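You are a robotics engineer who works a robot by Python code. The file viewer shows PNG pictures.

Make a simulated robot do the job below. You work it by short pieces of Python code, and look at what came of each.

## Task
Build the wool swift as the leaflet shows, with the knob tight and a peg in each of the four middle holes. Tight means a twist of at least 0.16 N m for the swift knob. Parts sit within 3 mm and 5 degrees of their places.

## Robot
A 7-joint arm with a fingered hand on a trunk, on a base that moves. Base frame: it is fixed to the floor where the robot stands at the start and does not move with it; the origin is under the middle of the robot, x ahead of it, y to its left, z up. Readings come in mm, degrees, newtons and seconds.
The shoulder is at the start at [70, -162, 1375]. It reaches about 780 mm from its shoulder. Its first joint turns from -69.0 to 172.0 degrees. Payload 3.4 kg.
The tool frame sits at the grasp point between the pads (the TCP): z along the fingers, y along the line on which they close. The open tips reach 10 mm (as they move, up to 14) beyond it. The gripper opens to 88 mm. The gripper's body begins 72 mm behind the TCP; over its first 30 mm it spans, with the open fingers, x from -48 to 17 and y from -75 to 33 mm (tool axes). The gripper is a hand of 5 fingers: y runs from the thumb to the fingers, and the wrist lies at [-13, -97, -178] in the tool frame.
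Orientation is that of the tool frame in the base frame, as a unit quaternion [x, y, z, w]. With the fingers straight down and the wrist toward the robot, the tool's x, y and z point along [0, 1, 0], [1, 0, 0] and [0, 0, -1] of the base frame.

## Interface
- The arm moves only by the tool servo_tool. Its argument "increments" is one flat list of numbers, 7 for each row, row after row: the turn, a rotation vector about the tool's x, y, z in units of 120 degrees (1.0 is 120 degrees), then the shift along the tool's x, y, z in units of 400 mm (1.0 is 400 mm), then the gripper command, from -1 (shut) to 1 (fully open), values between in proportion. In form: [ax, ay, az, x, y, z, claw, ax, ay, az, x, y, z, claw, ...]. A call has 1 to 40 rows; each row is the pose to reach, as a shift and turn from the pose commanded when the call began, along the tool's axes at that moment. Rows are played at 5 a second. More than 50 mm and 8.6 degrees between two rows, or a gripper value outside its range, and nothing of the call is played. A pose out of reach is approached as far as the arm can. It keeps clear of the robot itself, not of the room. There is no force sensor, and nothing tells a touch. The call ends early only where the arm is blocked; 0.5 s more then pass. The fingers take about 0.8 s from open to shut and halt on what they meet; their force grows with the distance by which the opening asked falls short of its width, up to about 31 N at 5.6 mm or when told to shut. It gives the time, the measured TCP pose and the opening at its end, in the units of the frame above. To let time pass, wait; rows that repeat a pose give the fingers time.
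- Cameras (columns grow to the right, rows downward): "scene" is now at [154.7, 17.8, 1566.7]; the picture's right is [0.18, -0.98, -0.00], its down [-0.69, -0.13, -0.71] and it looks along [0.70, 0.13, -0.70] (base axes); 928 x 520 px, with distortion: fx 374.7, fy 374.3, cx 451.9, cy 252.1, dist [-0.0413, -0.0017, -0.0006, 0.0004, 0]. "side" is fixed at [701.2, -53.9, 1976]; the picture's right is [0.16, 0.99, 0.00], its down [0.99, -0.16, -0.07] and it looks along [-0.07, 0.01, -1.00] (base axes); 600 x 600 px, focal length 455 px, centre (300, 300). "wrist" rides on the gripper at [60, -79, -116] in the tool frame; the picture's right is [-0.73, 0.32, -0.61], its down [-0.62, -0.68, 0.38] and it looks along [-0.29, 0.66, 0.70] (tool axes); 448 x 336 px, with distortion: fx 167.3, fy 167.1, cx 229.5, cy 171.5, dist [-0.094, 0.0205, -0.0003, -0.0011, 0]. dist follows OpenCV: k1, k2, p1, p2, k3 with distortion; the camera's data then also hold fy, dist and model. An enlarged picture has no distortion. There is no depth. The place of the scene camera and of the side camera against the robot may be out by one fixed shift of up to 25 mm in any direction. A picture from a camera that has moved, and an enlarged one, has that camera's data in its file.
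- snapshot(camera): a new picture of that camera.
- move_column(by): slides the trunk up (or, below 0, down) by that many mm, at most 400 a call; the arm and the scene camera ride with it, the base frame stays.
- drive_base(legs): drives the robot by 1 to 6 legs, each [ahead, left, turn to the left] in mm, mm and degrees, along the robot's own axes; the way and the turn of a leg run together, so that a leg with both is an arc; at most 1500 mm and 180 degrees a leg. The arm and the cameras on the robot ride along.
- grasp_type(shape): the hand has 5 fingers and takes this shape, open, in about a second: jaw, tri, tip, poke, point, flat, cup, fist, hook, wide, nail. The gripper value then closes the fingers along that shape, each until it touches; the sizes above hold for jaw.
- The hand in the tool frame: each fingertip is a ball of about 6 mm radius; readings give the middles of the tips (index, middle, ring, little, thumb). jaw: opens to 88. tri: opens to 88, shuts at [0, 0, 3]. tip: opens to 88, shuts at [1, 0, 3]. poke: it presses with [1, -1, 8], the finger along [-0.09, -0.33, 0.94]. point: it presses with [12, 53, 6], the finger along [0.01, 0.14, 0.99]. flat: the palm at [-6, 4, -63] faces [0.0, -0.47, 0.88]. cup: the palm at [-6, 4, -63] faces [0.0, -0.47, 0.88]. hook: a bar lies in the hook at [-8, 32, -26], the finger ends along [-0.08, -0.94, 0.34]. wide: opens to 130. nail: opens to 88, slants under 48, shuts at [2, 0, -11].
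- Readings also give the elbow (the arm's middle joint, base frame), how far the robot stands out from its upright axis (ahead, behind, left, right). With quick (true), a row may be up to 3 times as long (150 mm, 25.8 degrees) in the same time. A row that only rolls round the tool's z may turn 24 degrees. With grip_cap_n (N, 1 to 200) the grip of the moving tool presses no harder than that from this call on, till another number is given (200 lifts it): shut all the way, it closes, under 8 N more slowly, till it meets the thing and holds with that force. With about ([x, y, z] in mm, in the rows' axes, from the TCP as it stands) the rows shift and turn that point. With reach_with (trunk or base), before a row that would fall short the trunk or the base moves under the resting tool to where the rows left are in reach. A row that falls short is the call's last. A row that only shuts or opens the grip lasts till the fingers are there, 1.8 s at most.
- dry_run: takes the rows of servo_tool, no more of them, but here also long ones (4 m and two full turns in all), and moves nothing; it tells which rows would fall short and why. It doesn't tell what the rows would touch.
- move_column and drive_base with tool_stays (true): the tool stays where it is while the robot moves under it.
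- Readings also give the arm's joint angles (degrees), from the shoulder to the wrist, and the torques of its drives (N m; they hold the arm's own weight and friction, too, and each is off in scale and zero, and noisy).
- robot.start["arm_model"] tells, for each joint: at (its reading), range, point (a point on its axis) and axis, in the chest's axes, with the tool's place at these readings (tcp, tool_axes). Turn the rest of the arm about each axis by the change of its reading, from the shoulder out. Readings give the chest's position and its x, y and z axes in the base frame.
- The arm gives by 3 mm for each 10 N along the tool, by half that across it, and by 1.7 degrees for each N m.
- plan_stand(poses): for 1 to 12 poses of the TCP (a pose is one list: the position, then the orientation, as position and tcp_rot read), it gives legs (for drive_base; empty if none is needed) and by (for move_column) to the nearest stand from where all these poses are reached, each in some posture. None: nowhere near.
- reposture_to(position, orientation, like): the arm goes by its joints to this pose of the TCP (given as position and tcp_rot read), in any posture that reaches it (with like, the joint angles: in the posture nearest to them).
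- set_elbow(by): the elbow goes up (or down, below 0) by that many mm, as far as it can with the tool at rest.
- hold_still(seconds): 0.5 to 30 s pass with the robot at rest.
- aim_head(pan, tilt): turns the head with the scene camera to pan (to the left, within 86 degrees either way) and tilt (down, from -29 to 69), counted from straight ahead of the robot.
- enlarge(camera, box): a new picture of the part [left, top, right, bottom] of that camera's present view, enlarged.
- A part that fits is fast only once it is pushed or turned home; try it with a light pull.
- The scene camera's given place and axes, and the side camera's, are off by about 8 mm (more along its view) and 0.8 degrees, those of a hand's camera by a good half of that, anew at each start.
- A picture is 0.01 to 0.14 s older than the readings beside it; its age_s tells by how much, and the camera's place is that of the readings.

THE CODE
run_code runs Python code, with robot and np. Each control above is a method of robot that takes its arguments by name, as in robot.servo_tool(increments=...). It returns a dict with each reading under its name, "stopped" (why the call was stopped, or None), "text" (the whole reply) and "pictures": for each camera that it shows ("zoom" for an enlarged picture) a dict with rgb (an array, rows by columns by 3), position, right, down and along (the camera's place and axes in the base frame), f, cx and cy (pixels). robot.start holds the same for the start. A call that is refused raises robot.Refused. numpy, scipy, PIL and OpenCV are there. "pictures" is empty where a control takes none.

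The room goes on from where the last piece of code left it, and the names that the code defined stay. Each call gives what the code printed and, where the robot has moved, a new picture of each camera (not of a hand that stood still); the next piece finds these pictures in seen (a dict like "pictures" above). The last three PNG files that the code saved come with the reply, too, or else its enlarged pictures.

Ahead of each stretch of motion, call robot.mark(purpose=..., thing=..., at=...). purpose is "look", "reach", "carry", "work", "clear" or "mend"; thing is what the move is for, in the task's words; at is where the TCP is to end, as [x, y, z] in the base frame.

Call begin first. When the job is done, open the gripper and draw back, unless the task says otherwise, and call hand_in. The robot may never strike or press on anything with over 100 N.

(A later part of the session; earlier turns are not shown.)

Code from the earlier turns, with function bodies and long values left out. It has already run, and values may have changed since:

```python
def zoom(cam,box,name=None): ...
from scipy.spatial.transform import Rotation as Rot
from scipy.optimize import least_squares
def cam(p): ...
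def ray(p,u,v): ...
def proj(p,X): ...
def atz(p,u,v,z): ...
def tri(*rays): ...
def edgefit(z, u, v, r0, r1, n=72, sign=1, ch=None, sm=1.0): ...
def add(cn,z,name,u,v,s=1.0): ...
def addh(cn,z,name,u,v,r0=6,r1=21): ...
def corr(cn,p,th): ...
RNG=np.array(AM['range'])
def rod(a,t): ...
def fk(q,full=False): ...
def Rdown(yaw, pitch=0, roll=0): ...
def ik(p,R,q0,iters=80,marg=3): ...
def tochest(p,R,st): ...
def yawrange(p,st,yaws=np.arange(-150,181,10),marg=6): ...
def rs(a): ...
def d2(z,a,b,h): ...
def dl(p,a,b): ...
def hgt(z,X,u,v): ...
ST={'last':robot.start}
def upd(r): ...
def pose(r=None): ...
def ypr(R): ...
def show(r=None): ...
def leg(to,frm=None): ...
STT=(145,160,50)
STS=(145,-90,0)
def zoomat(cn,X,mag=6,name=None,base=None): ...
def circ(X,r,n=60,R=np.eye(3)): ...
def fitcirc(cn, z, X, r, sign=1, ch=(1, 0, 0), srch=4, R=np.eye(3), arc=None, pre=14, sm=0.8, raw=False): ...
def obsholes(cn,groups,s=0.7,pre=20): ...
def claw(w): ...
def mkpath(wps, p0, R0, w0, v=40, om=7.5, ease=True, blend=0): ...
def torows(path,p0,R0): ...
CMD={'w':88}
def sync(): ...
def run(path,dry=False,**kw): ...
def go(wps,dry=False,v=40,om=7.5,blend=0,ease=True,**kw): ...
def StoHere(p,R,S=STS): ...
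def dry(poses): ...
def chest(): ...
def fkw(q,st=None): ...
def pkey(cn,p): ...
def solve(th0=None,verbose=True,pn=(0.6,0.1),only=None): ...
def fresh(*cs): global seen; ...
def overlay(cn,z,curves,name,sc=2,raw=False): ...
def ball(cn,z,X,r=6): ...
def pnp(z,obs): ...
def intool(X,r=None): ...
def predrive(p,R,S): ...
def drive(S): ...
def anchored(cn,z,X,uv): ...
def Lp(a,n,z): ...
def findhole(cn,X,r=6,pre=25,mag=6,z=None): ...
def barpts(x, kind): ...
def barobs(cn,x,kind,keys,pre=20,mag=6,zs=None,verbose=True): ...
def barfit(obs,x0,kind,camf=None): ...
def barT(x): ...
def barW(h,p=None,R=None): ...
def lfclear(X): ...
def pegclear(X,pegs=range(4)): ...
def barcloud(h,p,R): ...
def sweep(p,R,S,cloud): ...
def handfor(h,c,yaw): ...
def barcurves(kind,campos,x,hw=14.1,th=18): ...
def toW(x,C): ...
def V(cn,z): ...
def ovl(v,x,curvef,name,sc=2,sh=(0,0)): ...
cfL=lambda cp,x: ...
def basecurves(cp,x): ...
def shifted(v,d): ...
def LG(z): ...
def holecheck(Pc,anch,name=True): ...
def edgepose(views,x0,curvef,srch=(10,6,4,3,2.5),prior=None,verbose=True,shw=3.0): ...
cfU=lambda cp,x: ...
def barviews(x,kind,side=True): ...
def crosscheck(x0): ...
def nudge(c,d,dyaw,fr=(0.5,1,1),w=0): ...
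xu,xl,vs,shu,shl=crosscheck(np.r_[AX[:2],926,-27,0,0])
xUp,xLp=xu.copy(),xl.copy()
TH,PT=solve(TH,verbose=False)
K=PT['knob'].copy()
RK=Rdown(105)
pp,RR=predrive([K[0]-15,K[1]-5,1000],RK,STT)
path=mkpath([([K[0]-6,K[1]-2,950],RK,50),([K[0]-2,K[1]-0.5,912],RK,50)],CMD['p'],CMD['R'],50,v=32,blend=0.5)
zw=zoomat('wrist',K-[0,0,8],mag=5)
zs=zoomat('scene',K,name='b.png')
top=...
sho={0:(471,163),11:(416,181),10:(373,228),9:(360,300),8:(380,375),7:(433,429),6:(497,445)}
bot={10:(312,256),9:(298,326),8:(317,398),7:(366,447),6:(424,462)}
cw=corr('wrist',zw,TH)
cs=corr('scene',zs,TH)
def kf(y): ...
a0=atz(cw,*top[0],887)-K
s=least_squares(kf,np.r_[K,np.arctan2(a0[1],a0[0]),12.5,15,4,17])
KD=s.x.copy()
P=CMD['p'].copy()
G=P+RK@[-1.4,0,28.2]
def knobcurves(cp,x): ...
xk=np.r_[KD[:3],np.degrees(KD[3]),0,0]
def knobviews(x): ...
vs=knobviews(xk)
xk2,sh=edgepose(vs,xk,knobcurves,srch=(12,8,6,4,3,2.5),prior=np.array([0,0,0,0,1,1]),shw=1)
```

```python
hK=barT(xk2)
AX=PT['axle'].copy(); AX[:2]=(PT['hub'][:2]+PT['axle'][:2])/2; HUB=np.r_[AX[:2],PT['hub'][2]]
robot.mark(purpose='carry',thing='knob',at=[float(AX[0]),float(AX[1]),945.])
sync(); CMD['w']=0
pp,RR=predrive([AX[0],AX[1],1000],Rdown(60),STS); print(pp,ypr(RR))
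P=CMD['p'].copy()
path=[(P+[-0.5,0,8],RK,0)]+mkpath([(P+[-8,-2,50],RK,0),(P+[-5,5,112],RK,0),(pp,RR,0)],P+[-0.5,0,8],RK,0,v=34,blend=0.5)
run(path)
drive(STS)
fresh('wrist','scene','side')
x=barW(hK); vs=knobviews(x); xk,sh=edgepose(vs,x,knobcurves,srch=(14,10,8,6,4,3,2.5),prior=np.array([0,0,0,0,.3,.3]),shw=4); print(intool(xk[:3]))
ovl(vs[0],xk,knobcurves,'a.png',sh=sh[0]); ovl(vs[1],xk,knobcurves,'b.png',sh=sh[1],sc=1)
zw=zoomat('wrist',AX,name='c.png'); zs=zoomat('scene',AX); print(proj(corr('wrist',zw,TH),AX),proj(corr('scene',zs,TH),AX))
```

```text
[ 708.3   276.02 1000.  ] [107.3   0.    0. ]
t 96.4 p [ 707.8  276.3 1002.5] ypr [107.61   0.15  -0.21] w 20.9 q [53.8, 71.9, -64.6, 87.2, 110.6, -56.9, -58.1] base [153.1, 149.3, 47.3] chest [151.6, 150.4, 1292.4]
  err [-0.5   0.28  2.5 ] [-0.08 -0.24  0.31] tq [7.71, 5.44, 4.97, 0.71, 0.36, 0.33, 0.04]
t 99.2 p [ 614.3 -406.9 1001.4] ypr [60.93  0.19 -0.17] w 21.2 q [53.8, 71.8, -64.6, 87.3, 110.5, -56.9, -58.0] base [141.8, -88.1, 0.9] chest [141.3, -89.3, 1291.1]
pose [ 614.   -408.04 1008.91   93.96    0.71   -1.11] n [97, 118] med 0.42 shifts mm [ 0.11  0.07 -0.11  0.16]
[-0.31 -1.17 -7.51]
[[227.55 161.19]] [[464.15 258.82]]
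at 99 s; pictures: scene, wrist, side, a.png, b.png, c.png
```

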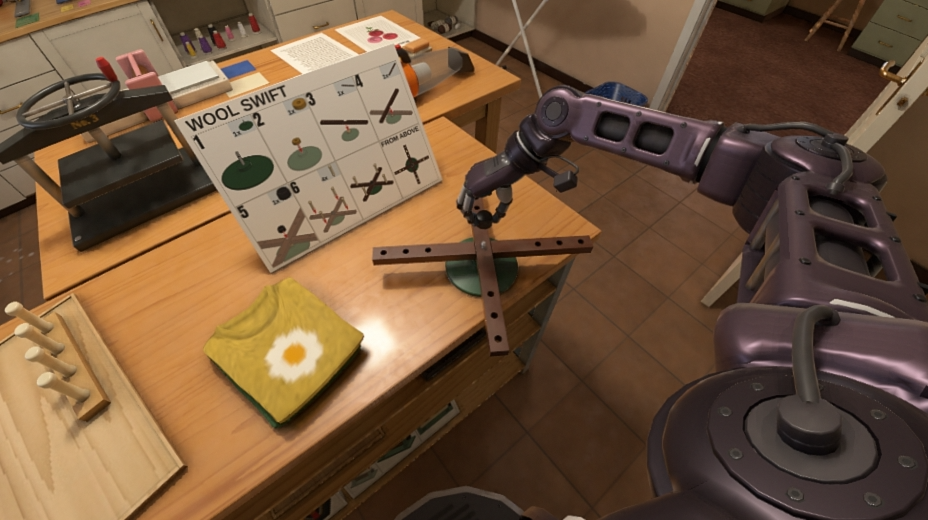

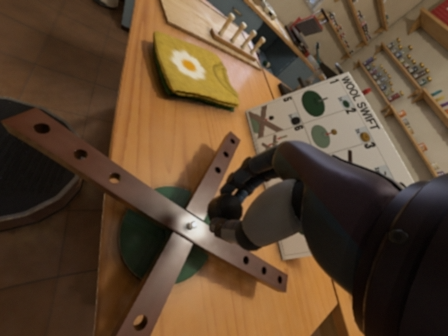

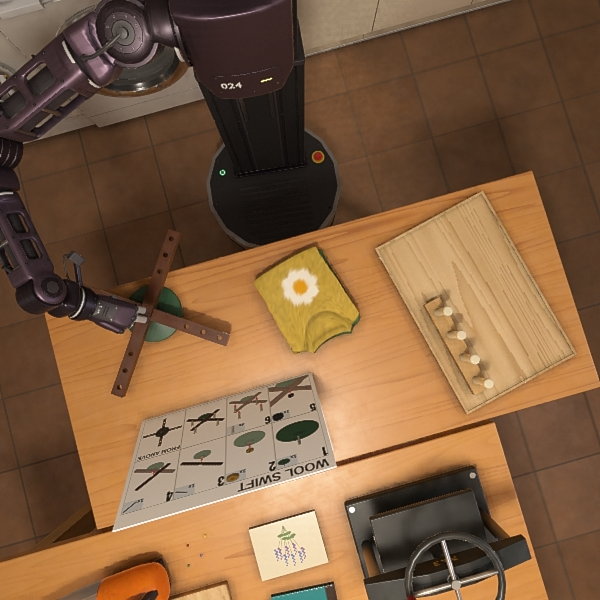

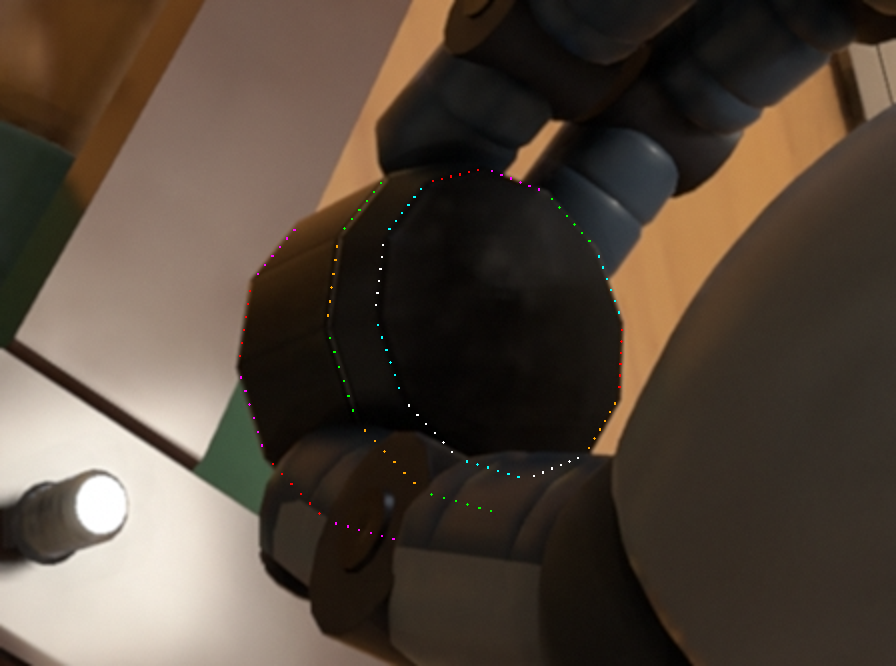

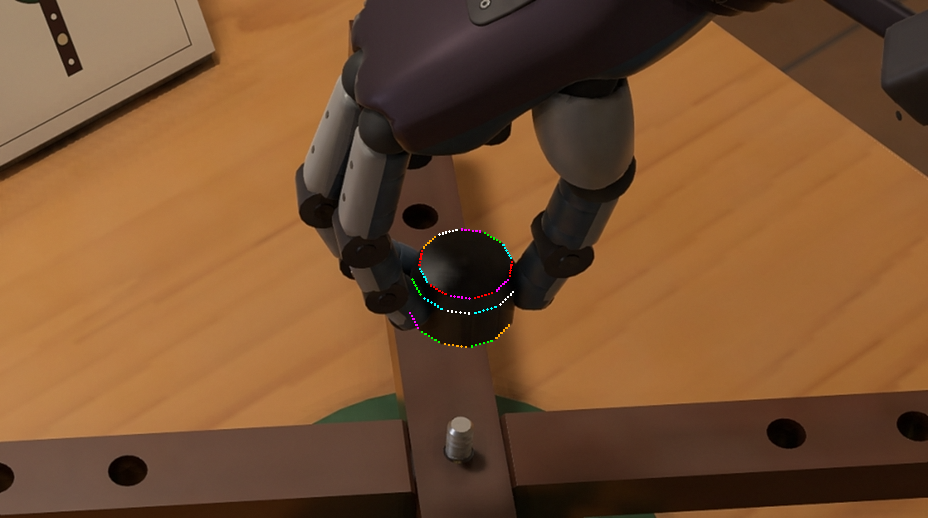

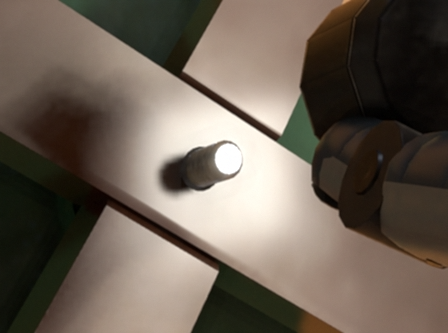

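```python
tipX,res=tri(ray(corr('wrist',zw,TH),227.8,158.2),ray(vs[1][0],461,424)); print(tipX,res,AX)
kb=toW(xk,np.array([[0,0,-18.]]))[0]; d=tipX+[0,0,4.5]-kb; print(kb,d)
P=CMD['p'].copy(); R=CMD['R']
path=mkpath([(P+d*[1,1,0.6],R,0),(P+d,R,0)],P,R,0,v=18,blend=0.6); run(path+[path[-1]])
fresh('wrist','scene','side')
def anchorcross(cn,z,xu=None,xl=None):
    # shifts the camera so that the cross lies where it is known to be
    xu=xUp if xu is None else xu; xl=xLp if xl is None else xl
    c=corr(cn,z,TH); cf=lambda cp,x:[toW(xu,C)-x[:3] for C in barcurves('U',cp,xu)]+[toW(xl,C)-x[:3] for C in barcurves('L',cp,xl)[:-2]]
    x0=np.r_[AX[:2],924,0,0,0]; cf0=lambda cp,x:cf(cp,x0)
    x,sh=edgepose([(c,z['rgb'])],x0,cf0,srch=(12,8,6,4,3,2.5),prior=np.array([100.]*6),shw=0.1,verbose=False)
    dist=(x0[:3]-c['position'])@c['along']; mv=-(sh[0,0]*c['right']+sh[0,1]*c['down'])*dist/c['f']; c['position']=c['position']+mv; print(cn,'anchor',mv)
    return (c,z['rgb'])
hK=barT(xk) if 0 else hK
zw=zoomat('wrist',AX+[0,0,5],mag=4.5); zs=zoomat('scene',AX)
vs=[anchorcross('wrist',zw),anchorcross('scene',zs)]
x=xk.copy(); x[:3]+=d
xk3,sh=edgepose(vs,x,knobcurves,srch=(14,10,8,6,4,3,2.5),prior=np.array([0,0,0,0,.3,.3]),shw=10); print(intool(xk3[:3]),toW(xk3,np.array([[0,0,0],[0,0,-18.]]))-AX, xUp[:3],xLp[:3])
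ovl(vs[0],xk3,knobcurves,'a.png',sh=sh[0]); ovl(vs[1],xk3,knobcurves,'b.png',sh=sh[1],sc=1); ovl(vs[0],xUp,cfU,'c.png')
```

```text
[ 614.14 -411.67  937.21] [np.float64(0.02104673153436801), np.float64(0.021046731534272396)] [ 614.64 -412.09  936.08]
[ 614.36 -408.24  990.91] [ -0.21  -3.43 -49.21]
t 100.3 p [ 616.4 -410.7  953.1] ypr [60.82  0.3  -0.2 ] w 21.1 q [48.5, 68.4, -64.9, 81.6, 111.7, -53.0, -64.3] base [141.8, -88.1, 0.9] chest [141.5, -89.2, 1291.1]
  err [ 2.31 -0.37  0.91] [-0.11  0.03 -0.11] tq [7.68, 6.51, 4.43, 1.19, 0.32, 0.33, 0.05]
wrist anchor [-1.15  0.51 -0.62]
scene anchor [0.18 0.03 0.11]
pose [ 615.79 -411.94  960.1    95.46    1.22   -0.66] n [97, 122] med 0.44 shifts mm [ 0.09 -0.02  0.07  0.07]
[-0.09 -1.42 -6.99] [[ 1.14  0.15 24.02]
 [ 1.39 -0.21  6.03]] [ 614.58 -411.63  924.53] [ 614.15 -412.42  923.73]
at 100 s; pictures: scene, wrist, side, a.png, b.png, c.png
```

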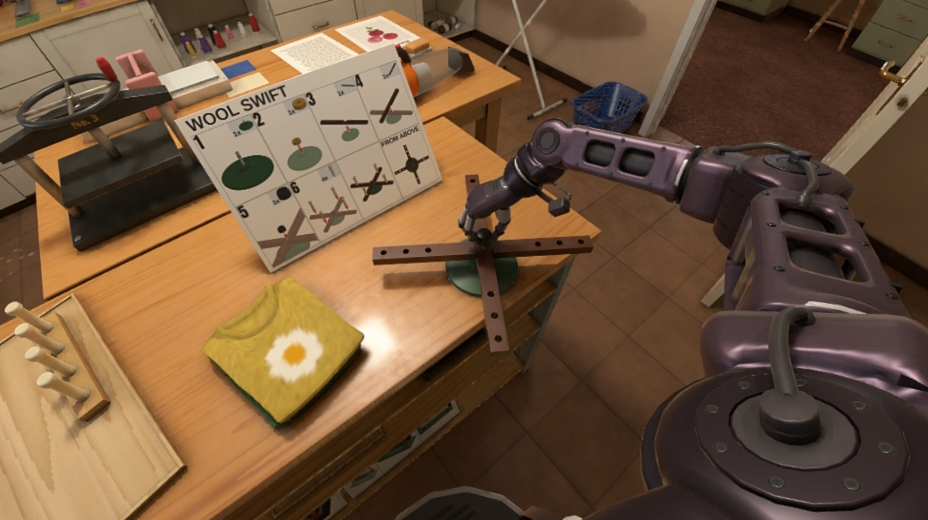

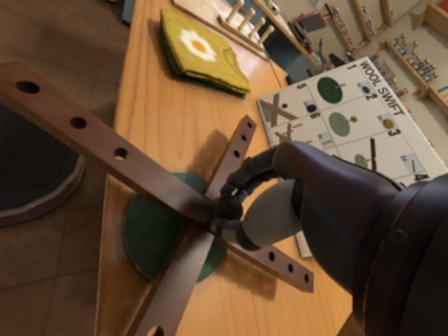

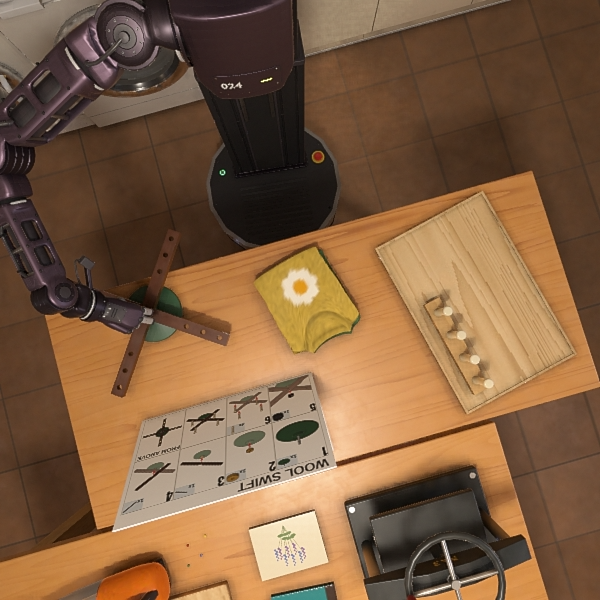

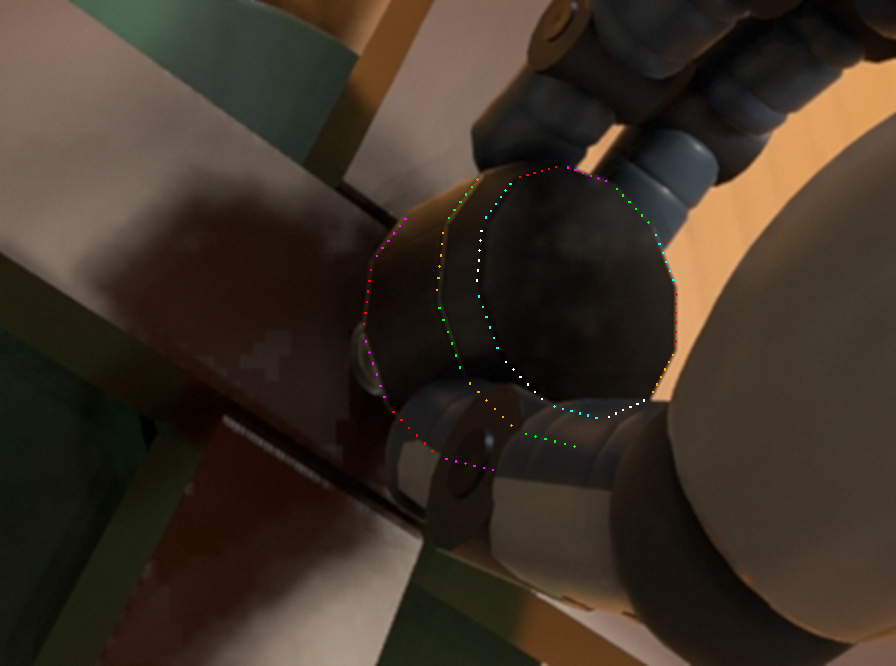

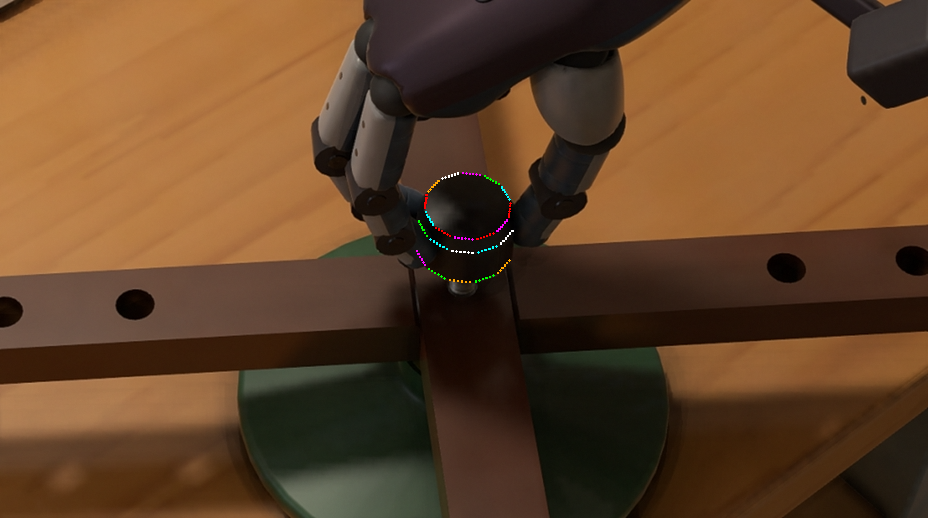

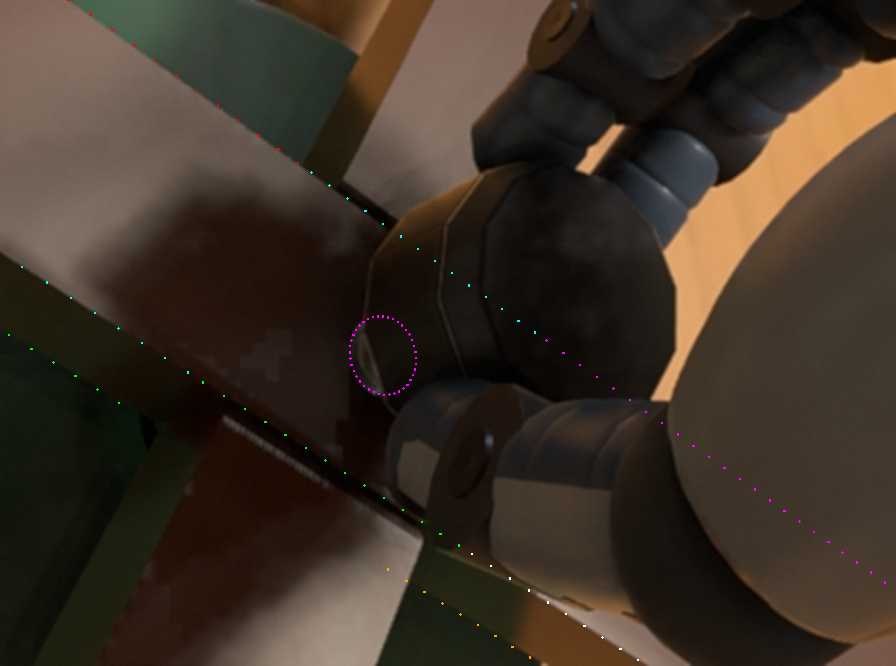

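```python
P=CMD['p']+[-1.0,0.1,0]; R=CMD['R']
run([(P+[0,0,-z],R,0) for z in (2,4.5,6.5,8.5,8.5)])
fresh('wrist','scene','side')
def knobmeas(x0,show_=True,cross=True):
    zw=zoomat('wrist',AX+[0,0,3],mag=4.5); zs=zoomat('scene',AX)
    vs=[anchorcross('wrist',zw),anchorcross('scene',zs)] if cross else [V('wrist',zw),V('scene',zs)]
    x,sh=edgepose(vs,x0,knobcurves,srch=(14,10,8,6,4,3,2.5),prior=np.array([0,0,0,0,.3,.3]),shw=10); print('in tool',intool(x[:3]),'rel',toW(x,np.array([[0,0,0],[0,0,-18.]]))-AX)
    if show_: ovl(vs[0],x,knobcurves,'a.png',sh=sh[0]); ovl(vs[1],x,knobcurves,'b.png',sh=sh[1],sc=1)
    return x
x=xk3.copy(); x[:3]+=[-1.2,0,-8]; xk4=knobmeas(x)
def rollrows(angs,dz,w):
    return [float(v) for a,z,ww in zip(angs,dz,w) for v in (0,0,a/120,0,0,z/400,claw(ww))]
for kw in ({},):
    a=np.arange(20,201,20.)
    try: print(robot.dry_run(increments=rollrows(a,0*a,0*a),**kw)['text'])
    except Exception as e: print(e)
q=np.array(ST['last']['joint angles'])
for y in range(60,-141,-20):
    for yy in (y+10,y): q,ok=ik(*tochest([AX[0],AX[1],942],Rdown(yy),chest()),q)
    print(y,q,ok,fkw(q)[2][3],fkw(q)[2][5])
```

```text
t 101.4 p [ 612.8 -410.7  944.6] ypr [60.82  0.3  -0.2 ] w 21.1 q [47.3, 68.1, -64.9, 81.4, 111.7, -51.8, -65.0] base [141.8, -88.1, 0.9] chest [141.4, -89.2, 1291.1]
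  err [-0.29 -0.47  0.91] [-0.11  0.03 -0.11] tq [7.29, 6.11, 4.3, 1.55, 0.39, 0.2, 0.08]
wrist anchor [0.15 0.85 0.65]
scene anchor [0.21 0.03 0.13]
pose [ 613.38 -410.65  952.23   95.66    2.06   -1.26] n [101, 120] med 0.51 shifts mm [0.1  0.01 0.04 0.1 ]
in tool [-0.51  0.29 -7.63] rel [[-1.26  1.44 16.15]
 [-0.8   0.83 -1.83]]
every row is in reach
fingertips at the last pose, as now bent (base frame): [[607.0, -426.0, 942.0], [595.0, -415.0, 942.0], [603.0, -392.0, 1000.0], [597.0, -383.0, 1004.0], [626.0, -399.0, 943.0]]
60 [ 47.02  67.91 -64.69  79.87 112.68 -51.83 -65.84] True [ 329.2  -523.1  1203.98] [ 577.15 -502.33 1119.87]
40 [ 46.64  72.9  -69.18  90.46  99.33 -36.25 -35.46] True [ 310.14 -534.24 1218.07] [ 548.55 -484.13 1119.91]
20 [ 47.37  75.22 -73.05  99.44  67.67 -31.15  11.57] True [ 301.72 -538.67 1225.44] [ 527.97 -457.08 1119.89]
0 [ 43.33  74.21 -69.25 106.06  41.22 -42.01  51.29] True [ 301.31 -536.95 1217.68] [ 517.72 -424.7  1119.96]
-20 [ 41.34  70.44 -66.17 109.54  30.57 -59.26  75.11] True [ 311.73 -529.18 1202.07] [ 519.3  -390.8  1119.91]
-40 [ 41.54  64.77 -64.18 109.48  27.63 -77.03  91.72] True [ 330.32 -515.06 1182.84] [ 532.35 -359.48 1119.9 ]
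-60 [  84.94   57.97 -119.1   105.87   42.39  -77.87  126.38] True [ 401.02 -494.03 1260.33] [ 555.32 -334.5  1119.88]
-80 [  95.18   47.36 -134.3    99.2    59.8   -77.85  145.04] True [ 442.63 -458.07 1290.82] [ 585.42 -318.88 1119.87]
-100 [  97.32   40.   -139.54   90.16   77.27  -77.94  155.53] True [ 466.31 -428.65 1300.49] [ 619.07 -314.51 1119.87]
-120 [  97.58   34.27 -143.98   79.53   95.24  -77.98  162.  ] True [ 482.12 -404.09 1302.38] [ 652.18 -321.9  1119.87]
-140 [  97.5    29.34 -144.     68.43  114.4   -78.    166.38] False [ 494.44 -380.55 1303.64] [ 690.3  -318.69 1139.93]
at 101 s; pictures: scene, wrist, side, a.png, b.png
```

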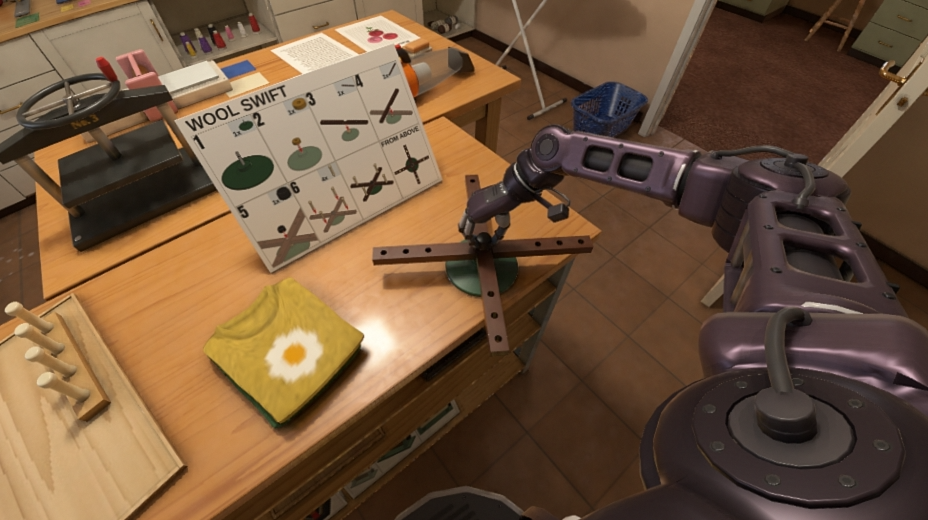

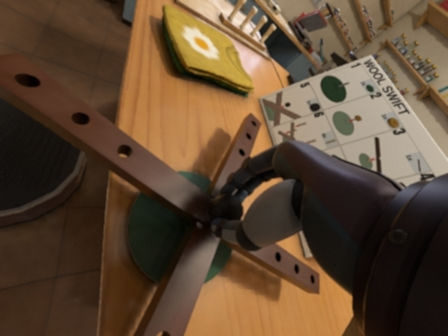

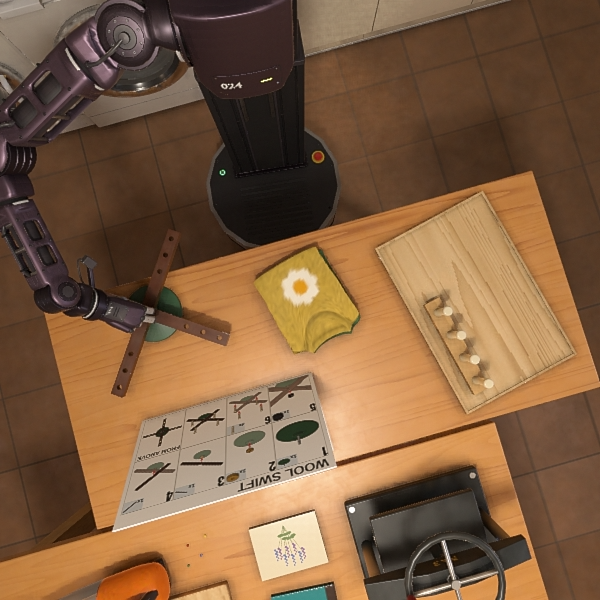

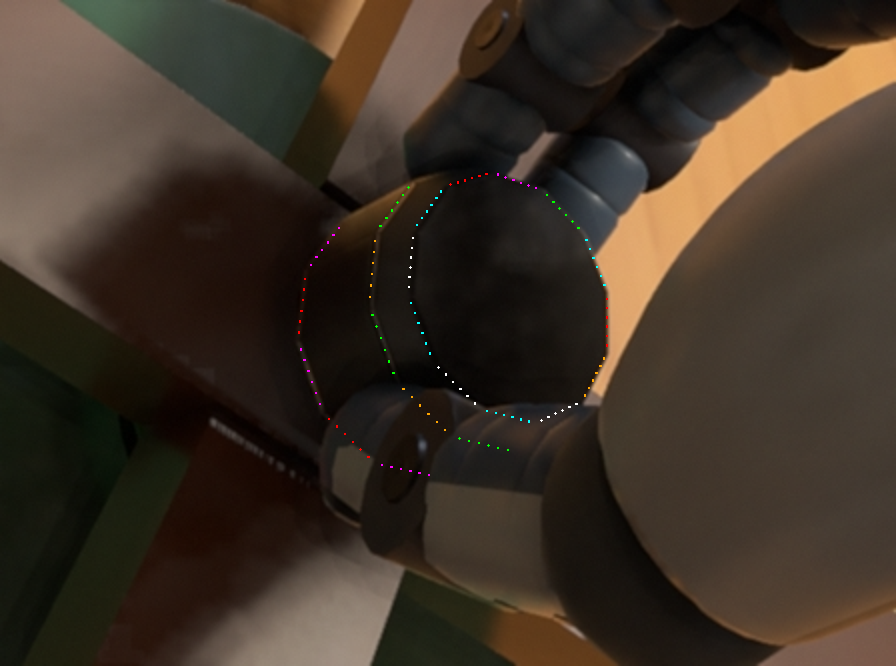

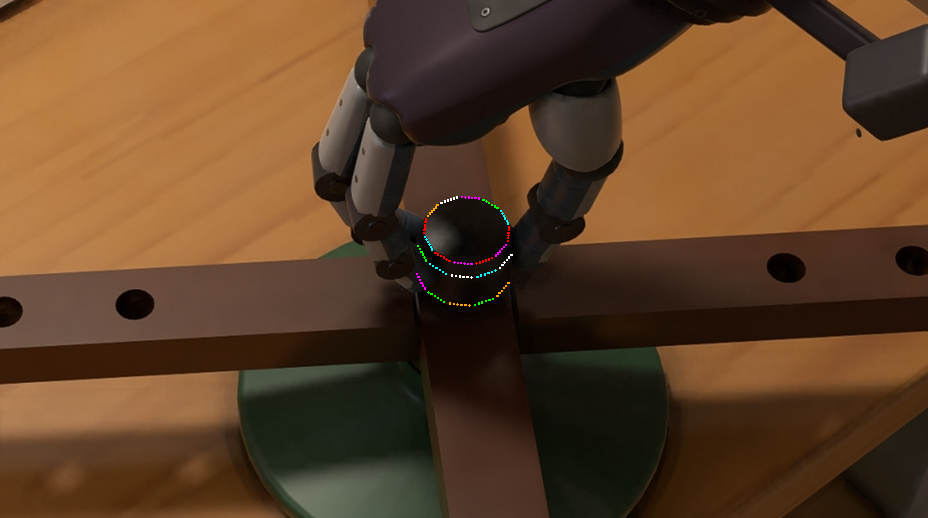

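```python
P=CMD['p']+[0.3,-0.5,0]; R=CMD['R']
run([(P+[0,0,-z],R,0) for z in (1.5,3,3)])
fresh('wrist','scene','side')
x=xk4.copy(); x[:3]+=[0.5,-0.5,-2]; xk5=knobmeas(x)
```

```text
t 102.1 p [ 614.  -409.9  941.9] ypr [60.93  0.19 -0.17] w 21.1 q [47.2, 67.7, -64.9, 80.7, 111.8, -51.9, -65.5] base [141.8, -88.1, 0.9] chest [141.4, -89.1, 1291.1]
  err [0.61 0.83 1.21] [0. 0. 0.] tq [7.7, 6.72, 4.63, 0.97, 0.36, 0.28, 0.05]
wrist anchor [-0.41  0.92  0.24]
scene anchor [ 0.14 -0.07  0.12]
pose [ 614.11 -410.67  949.64   96.57    1.      0.15] n [99, 124] med 0.44 shifts mm [ 0.09  0.04 -0.    0.1 ]
in tool [-0.5  -0.65 -7.73] rel [[-0.53  1.41 13.55]
 [-0.54  1.09 -4.44]]
at 102 s; pictures: scene, wrist, side, a.png, b.png
```

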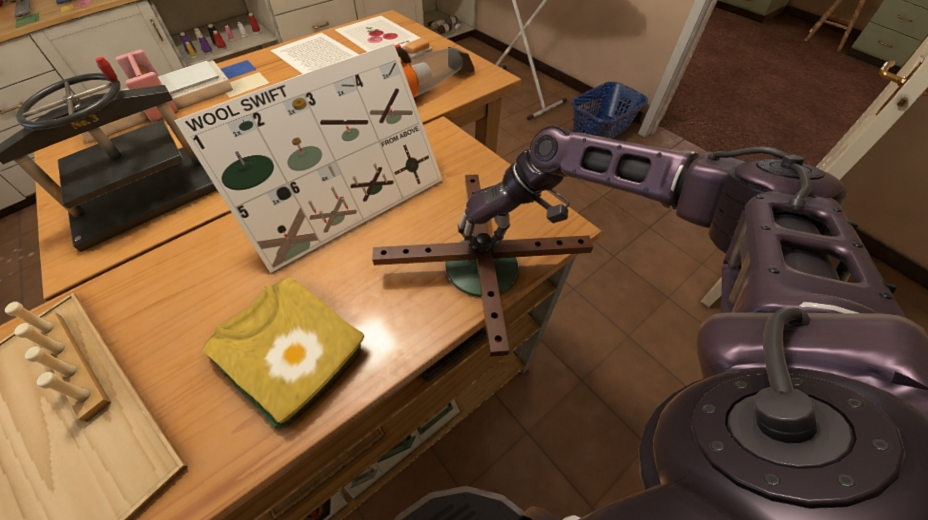

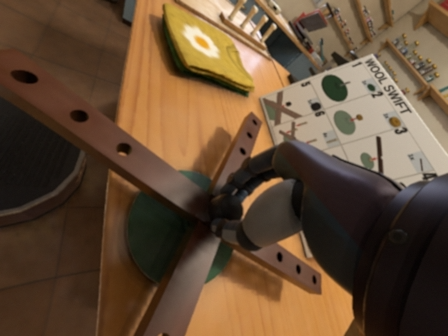

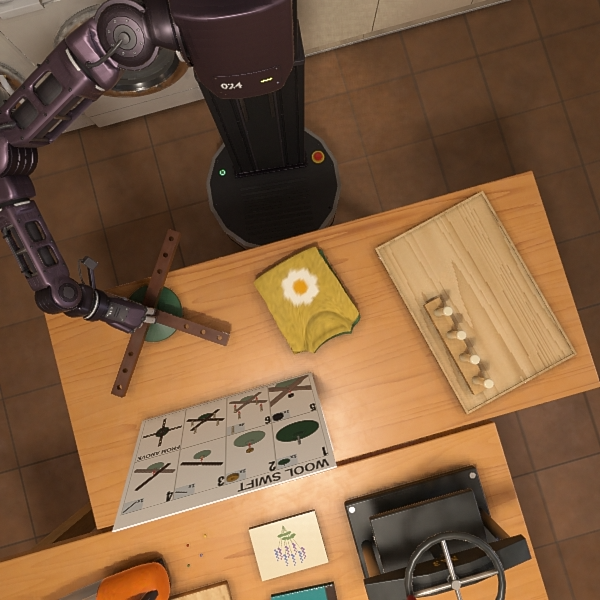

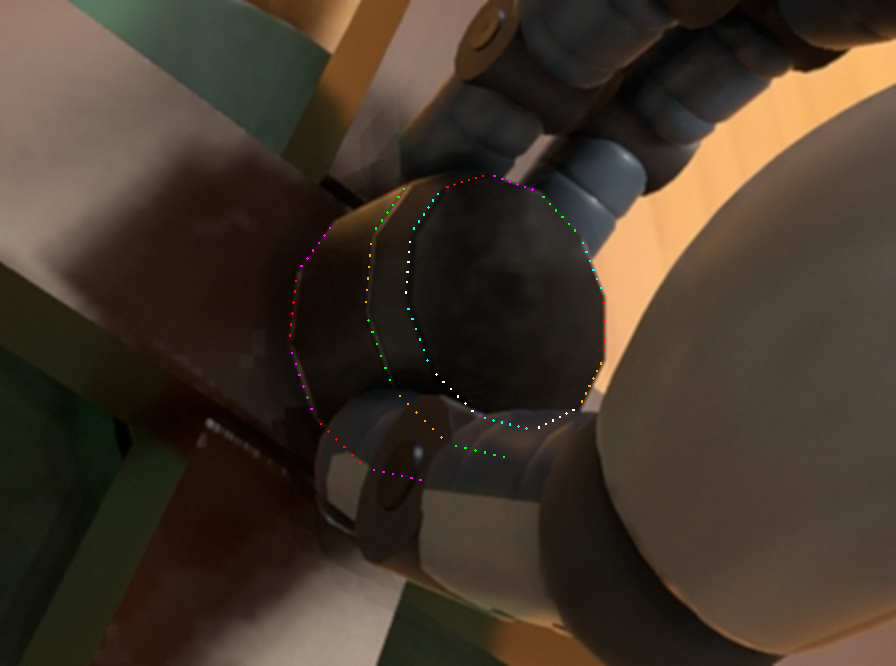

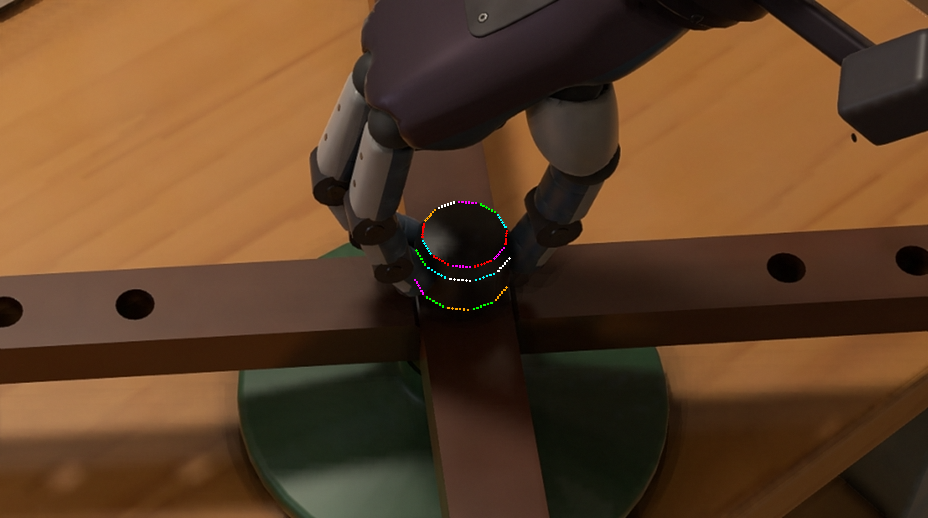

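```python
P=CMD['p']+[0,-0.4,0]; R=CMD['R']
run([(P+[0,0,-z],R,0) for z in (1.5,3,3)])
fresh('wrist','scene','side')
x=xk5.copy(); x[:3]+=[0,-0.3,-2]; xk6=knobmeas(x)
```

```text
t 102.8 p [ 614.1 -410.3  939.4] ypr [60.82  0.14 -0.39] w 21.1 q [46.8, 67.5, -64.7, 80.2, 112.1, -51.7, -66.1] base [141.8, -88.1, 0.9] chest [141.4, -88.8, 1291.4]
  err [0.71 0.83 1.71] [-0.06 -0.22 -0.11] tq [6.78, 7.76, 3.92, 0.57, 0.07, 0.11, -0.04]
wrist anchor [0.9  1.18 1.48]
scene anchor [ 0.15 -0.04  0.12]
pose [ 613.49 -411.28  947.8    95.85    0.41   -0.54] n [100, 124] med 0.48 shifts mm [ 0.1   0.06 -0.04  0.12]
in tool [-0.   -1.17 -8.4 ] rel [[-1.15  0.81 11.72]
 [-0.97  0.7  -6.28]]
at 103 s; pictures: scene, wrist, side, a.png, b.png
```

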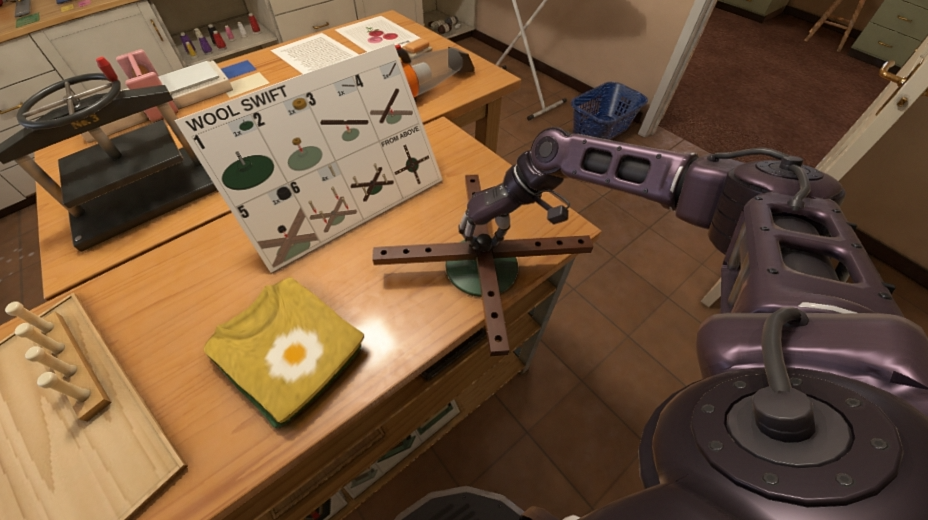

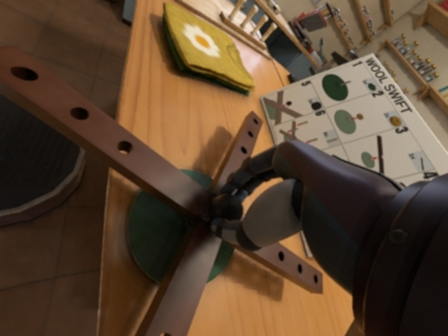

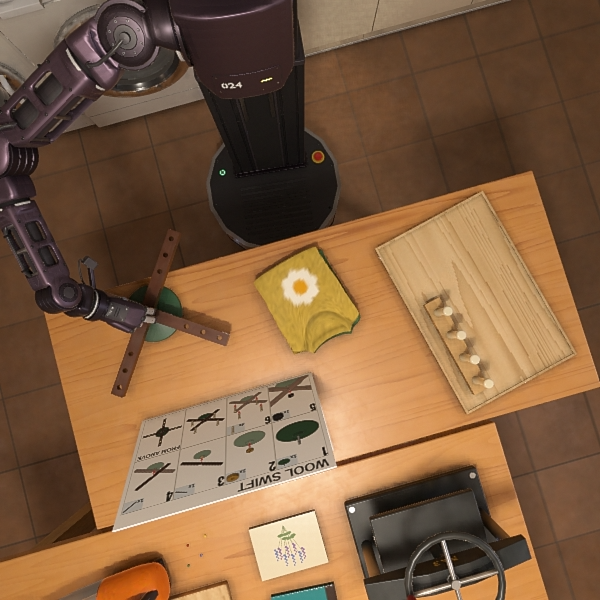

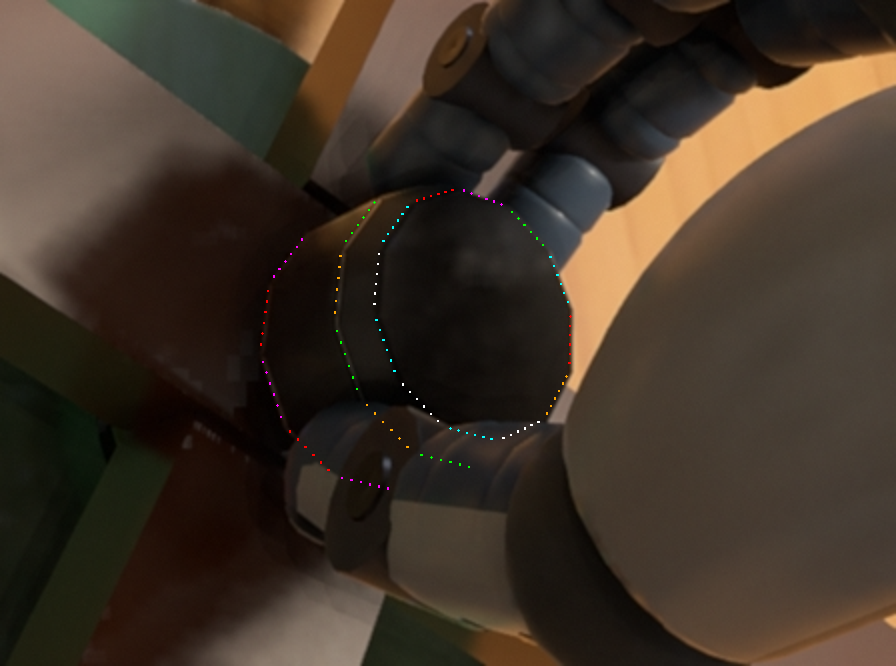

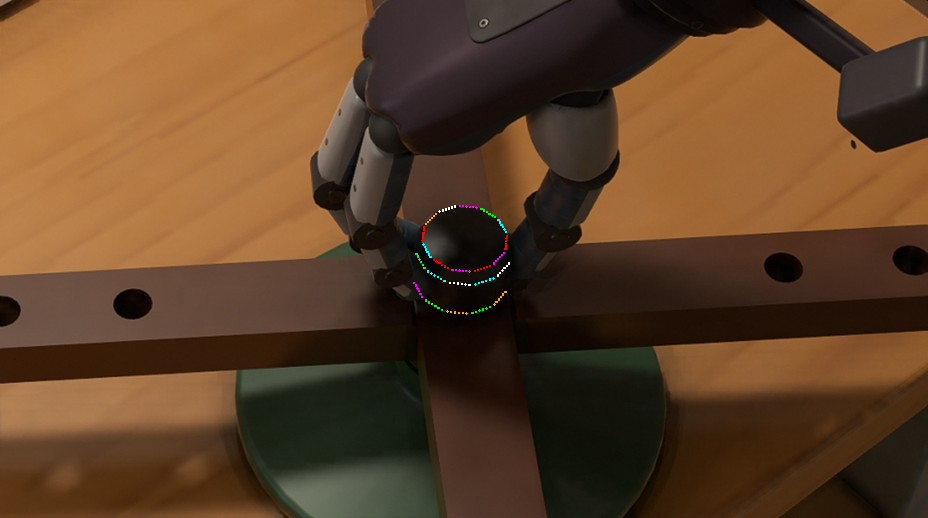

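```python
def ik_sw(p,R,q0,ez,st):
    pc,Rc=tochest(p,R,st)
    def f(q):
        pp,RR,pts,ax=fk(q,True); return np.r_[(pp-pc),Rot.from_matrix(Rc@RR.T).as_rotvec()*300,(pts[3,2]+st[3]-ez)*0.3]
    s=least_squares(f,q0); return s.x,np.abs(s.fun).max()
print(ST['last']['elbow'])
for ez in (1200,1240,1280,1310):
    q,_=ik_sw([AX[0],AX[1],938],Rdown(60),np.array(ST['last']['joint angles']),ez,chest()); q60=q.copy(); res={}
    for rng in (range(60,121,10),range(60,-141,-10)):
        q=q60.copy()
        for y in rng:
            q,e=ik_sw([AX[0],AX[1],938],Rdown(y),q,ez,chest()); res[y]=(q.copy(),e)
    print('ez',ez)
    for y in (110,90,60,30,0,-30,-50,-70,-90,-110): print('  ',y,res[y][0].round(),round(res[y][1],1),'margin',np.minimum(res[y][0]-RNG[:,0],RNG[:,1]-res[y][0]).min().round())
```

```text
[327.4, -524.1, 1199.1]
ez 1200
   110 [  64.   51.  -79.   50.  118.  -87. -117.] 0.0 margin -6.0
   90 [ 58.  59. -74.  62. 120. -74. -98.] 0.0 margin 7.0
   60 [ 45.  67. -63.  79. 112. -52. -66.] 0.0 margin 29.0
   30 [ 32.  72. -52.  95.  82. -37. -15.] 0.0 margin 44.0
   0 [ 32.  72. -55. 105.  41. -44.  47.] 0.0 margin 37.0
   -30 [ 46.  68. -72. 109.  28. -67.  86.] 0.0 margin 14.0
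   -50 [ 55.  63. -81. 108.  31. -81. 106.] 0.0 margin -0.0
   -70 [ 61.  58. -86. 102.  38. -92. 122.] 0.0 margin -11.0
   -90 [  64.   52.  -88.   94.   47. -100.  137.] 0.0 margin -19.0
   -110 [  67.   48.  -89.   84.   57. -105.  150.] 0.0 margin -24.0
ez 1240
   110 [  80.   50. -117.   50.  143.  -78. -125.] 0.0 margin 3.0
   90 [  77.   58. -108.   62.  140.  -65. -106.] 0.0 margin 16.0
   60 [ 70.  69. -99.  79. 129. -43. -74.] 0.0 margin 35.0
   30 [ 63.  75. -92.  95.  89. -26. -13.] 0.0 margin 49.0
   0 [ 63.  75. -94. 105.  39. -37.  59.] 0.0 margin 39.0
   -30 [  71.   69. -103.  109.   30.  -61.   97.] 0.0 margin 20.0
   -50 [  75.   63. -107.  108.   35.  -75.  115.] 0.0 margin 6.0
   -70 [  78.   56. -109.  102.   45.  -85.  130.] 0.0 margin -4.0
   -90 [  79.   51. -110.   94.   56.  -92.  144.] 0.0 margin -11.0
   -110 [  80.   46. -110.   84.   68.  -95.  155.] 0.0 margin -14.0
ez 1280
   110 [  94.   37. -165.   50.  185.  -73. -144.] 0.0 margin -21.0
   90 [  93.   51. -144.   62.  168.  -59. -120.] 0.0 margin -4.0
   60 [  93.   64. -135.   79.  153.  -35.  -89.] 0.0 margin 11.0
   30 [  94.   71. -132.   95.  100.  -15.  -16.] 0.0 margin 15.0
   0 [  94.   71. -133.  105.   32.  -31.   76.] 0.0 margin 14.0
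   -30 [  93.   64. -132.  109.   30.  -56.  108.] 0.0 margin 15.0
   -50 [  93.   58. -131.  108.   39.  -68.  124.] 0.0 margin 13.0
   -70 [  92.   52. -130.  102.   51.  -77.  138.] 0.0 margin 4.0
   -90 [  92.   46. -130.   94.   65.  -82.  149.] 0.0 margin -1.0
   -110 [  92.   41. -131.   84.   80.  -84.  158.] 0.0 margin -3.0
ez 1310
   110 [  96.   30. -183.   53.  204.  -74. -153.] 5.8 margin -40.0
   90 [ 100.   33. -186.   62.  215.  -63. -146.] 0.5 margin -51.0
   60 [ 104.   56. -157.   79.  182.  -33. -108.] 0.0 margin -18.0
   30 [ 107.   64. -154.   95.  134.   -6.  -42.] 0.0 margin -7.0
   0 [ 107.   64. -153.  105.  202.   26.  -86.] 0.0 margin -38.0
   -30 [ 104.   57. -149.  109.  209.   51.  -61.] 0.0 margin -45.0
   -50 [ 102.   51. -147.  108.  221.   62.  -48.] 0.0 margin -57.0
   -70 [ 101.   45. -145.  102.  236.   69.  -36.] 0.0 margin -72.0
   -90 [ 100.   40. -145.   94.  252.   72.  -27.] 0.0 margin -88.0
   -110 [  99.   34. -147.   84.  270.   74.  -21.] 0.0 margin -106.0
at 103 s; pictures: none, as the robot has not moved
```

```python
robot.mark(purpose='work',thing='knob',at=[float(a) for a in CMD['p']])
def yawnow(): return ypr(CMD['R'])[0]
def rollpath(y1,dz,w0,w1=None,step=10,P=None):
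    y0=yawnow(); n=int(np.ceil(abs(y1-y0)/step))+1; st=np.ones(n); st[0]=st[-1]=0.5; s=np.cumsum(st)/st.sum()
    P=CMD['p'].copy() if P is None else P; R=CMD['R']; w1=w0 if w1 is None else w1
    return [(P+R[:,2]*dz*t,R@Rot.from_euler('z',(y0-y1)*t,degrees=True).as_matrix(),w0+(w1-w0)*t) for t in s]
run(rollpath(-40,1.0,0,step=8.4))
fresh('wrist','scene','side')
def crossmeas():
    global xUp,xLp
    zs=zoomat('scene',AX,mag=3.0); zt=zoomat('side',AX,mag=3.0); vs=[V('scene',zs),V('side',zt)]
    xUp,_=edgepose(vs,xUp,cfU,srch=(14,10,6,4,3,2.5),shw=3); xLp,_=edgepose(vs,xLp,cfL,srch=(14,10,6,4,3,2.5),shw=3); return vs
vs=crossmeas()
x=xk6.copy(); x[3]-=101; x[2]-=0.7; xk7=knobmeas(x)
```

```text
t 106.1 p [ 615.1 -410.5  939.7] ypr [-40.1   -0.5    0.27] w 21.2 q [38.9, 63.4, -61.3, 109.6, 25.7, -78.0, 91.4] base [141.8, -88.1, 0.9] chest [142.2, -89.4, 1291.4]
  err [1.71 0.64 3.01] [ 0.13 -0.51 -0.1 ] tq [5.72, 7.39, 3.03, 0.11, -0.02, -1.0, -0.16]
pose [ 614.53 -412.14  923.34  -27.04    0.36   -0.46] n [380, 535] med 0.24 shifts mm [-0.01  0.06 -0.04 -0.  ]
pose [ 614.19 -411.93  923.65 -117.6    -0.16    1.42] n [540, 489] med 0.25 shifts mm [ 0.03 -0.01  0.04 -0.02]
wrist anchor [ 1.06 -0.34  0.81]
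scene anchor [-0.03 -0.08  0.01]
pose [ 614.19 -411.71  946.63   -3.06   -0.45   -0.15] n [93, 75] med 0.47 shifts mm [ 0.01 -0.11  0.05  0.09]
in tool [-1.47  0.14 -6.94] rel [[-0.45  0.38 10.55]
 [-0.31  0.33 -7.45]]
at 106 s; pictures: scene, wrist, side, a.png, b.png
```

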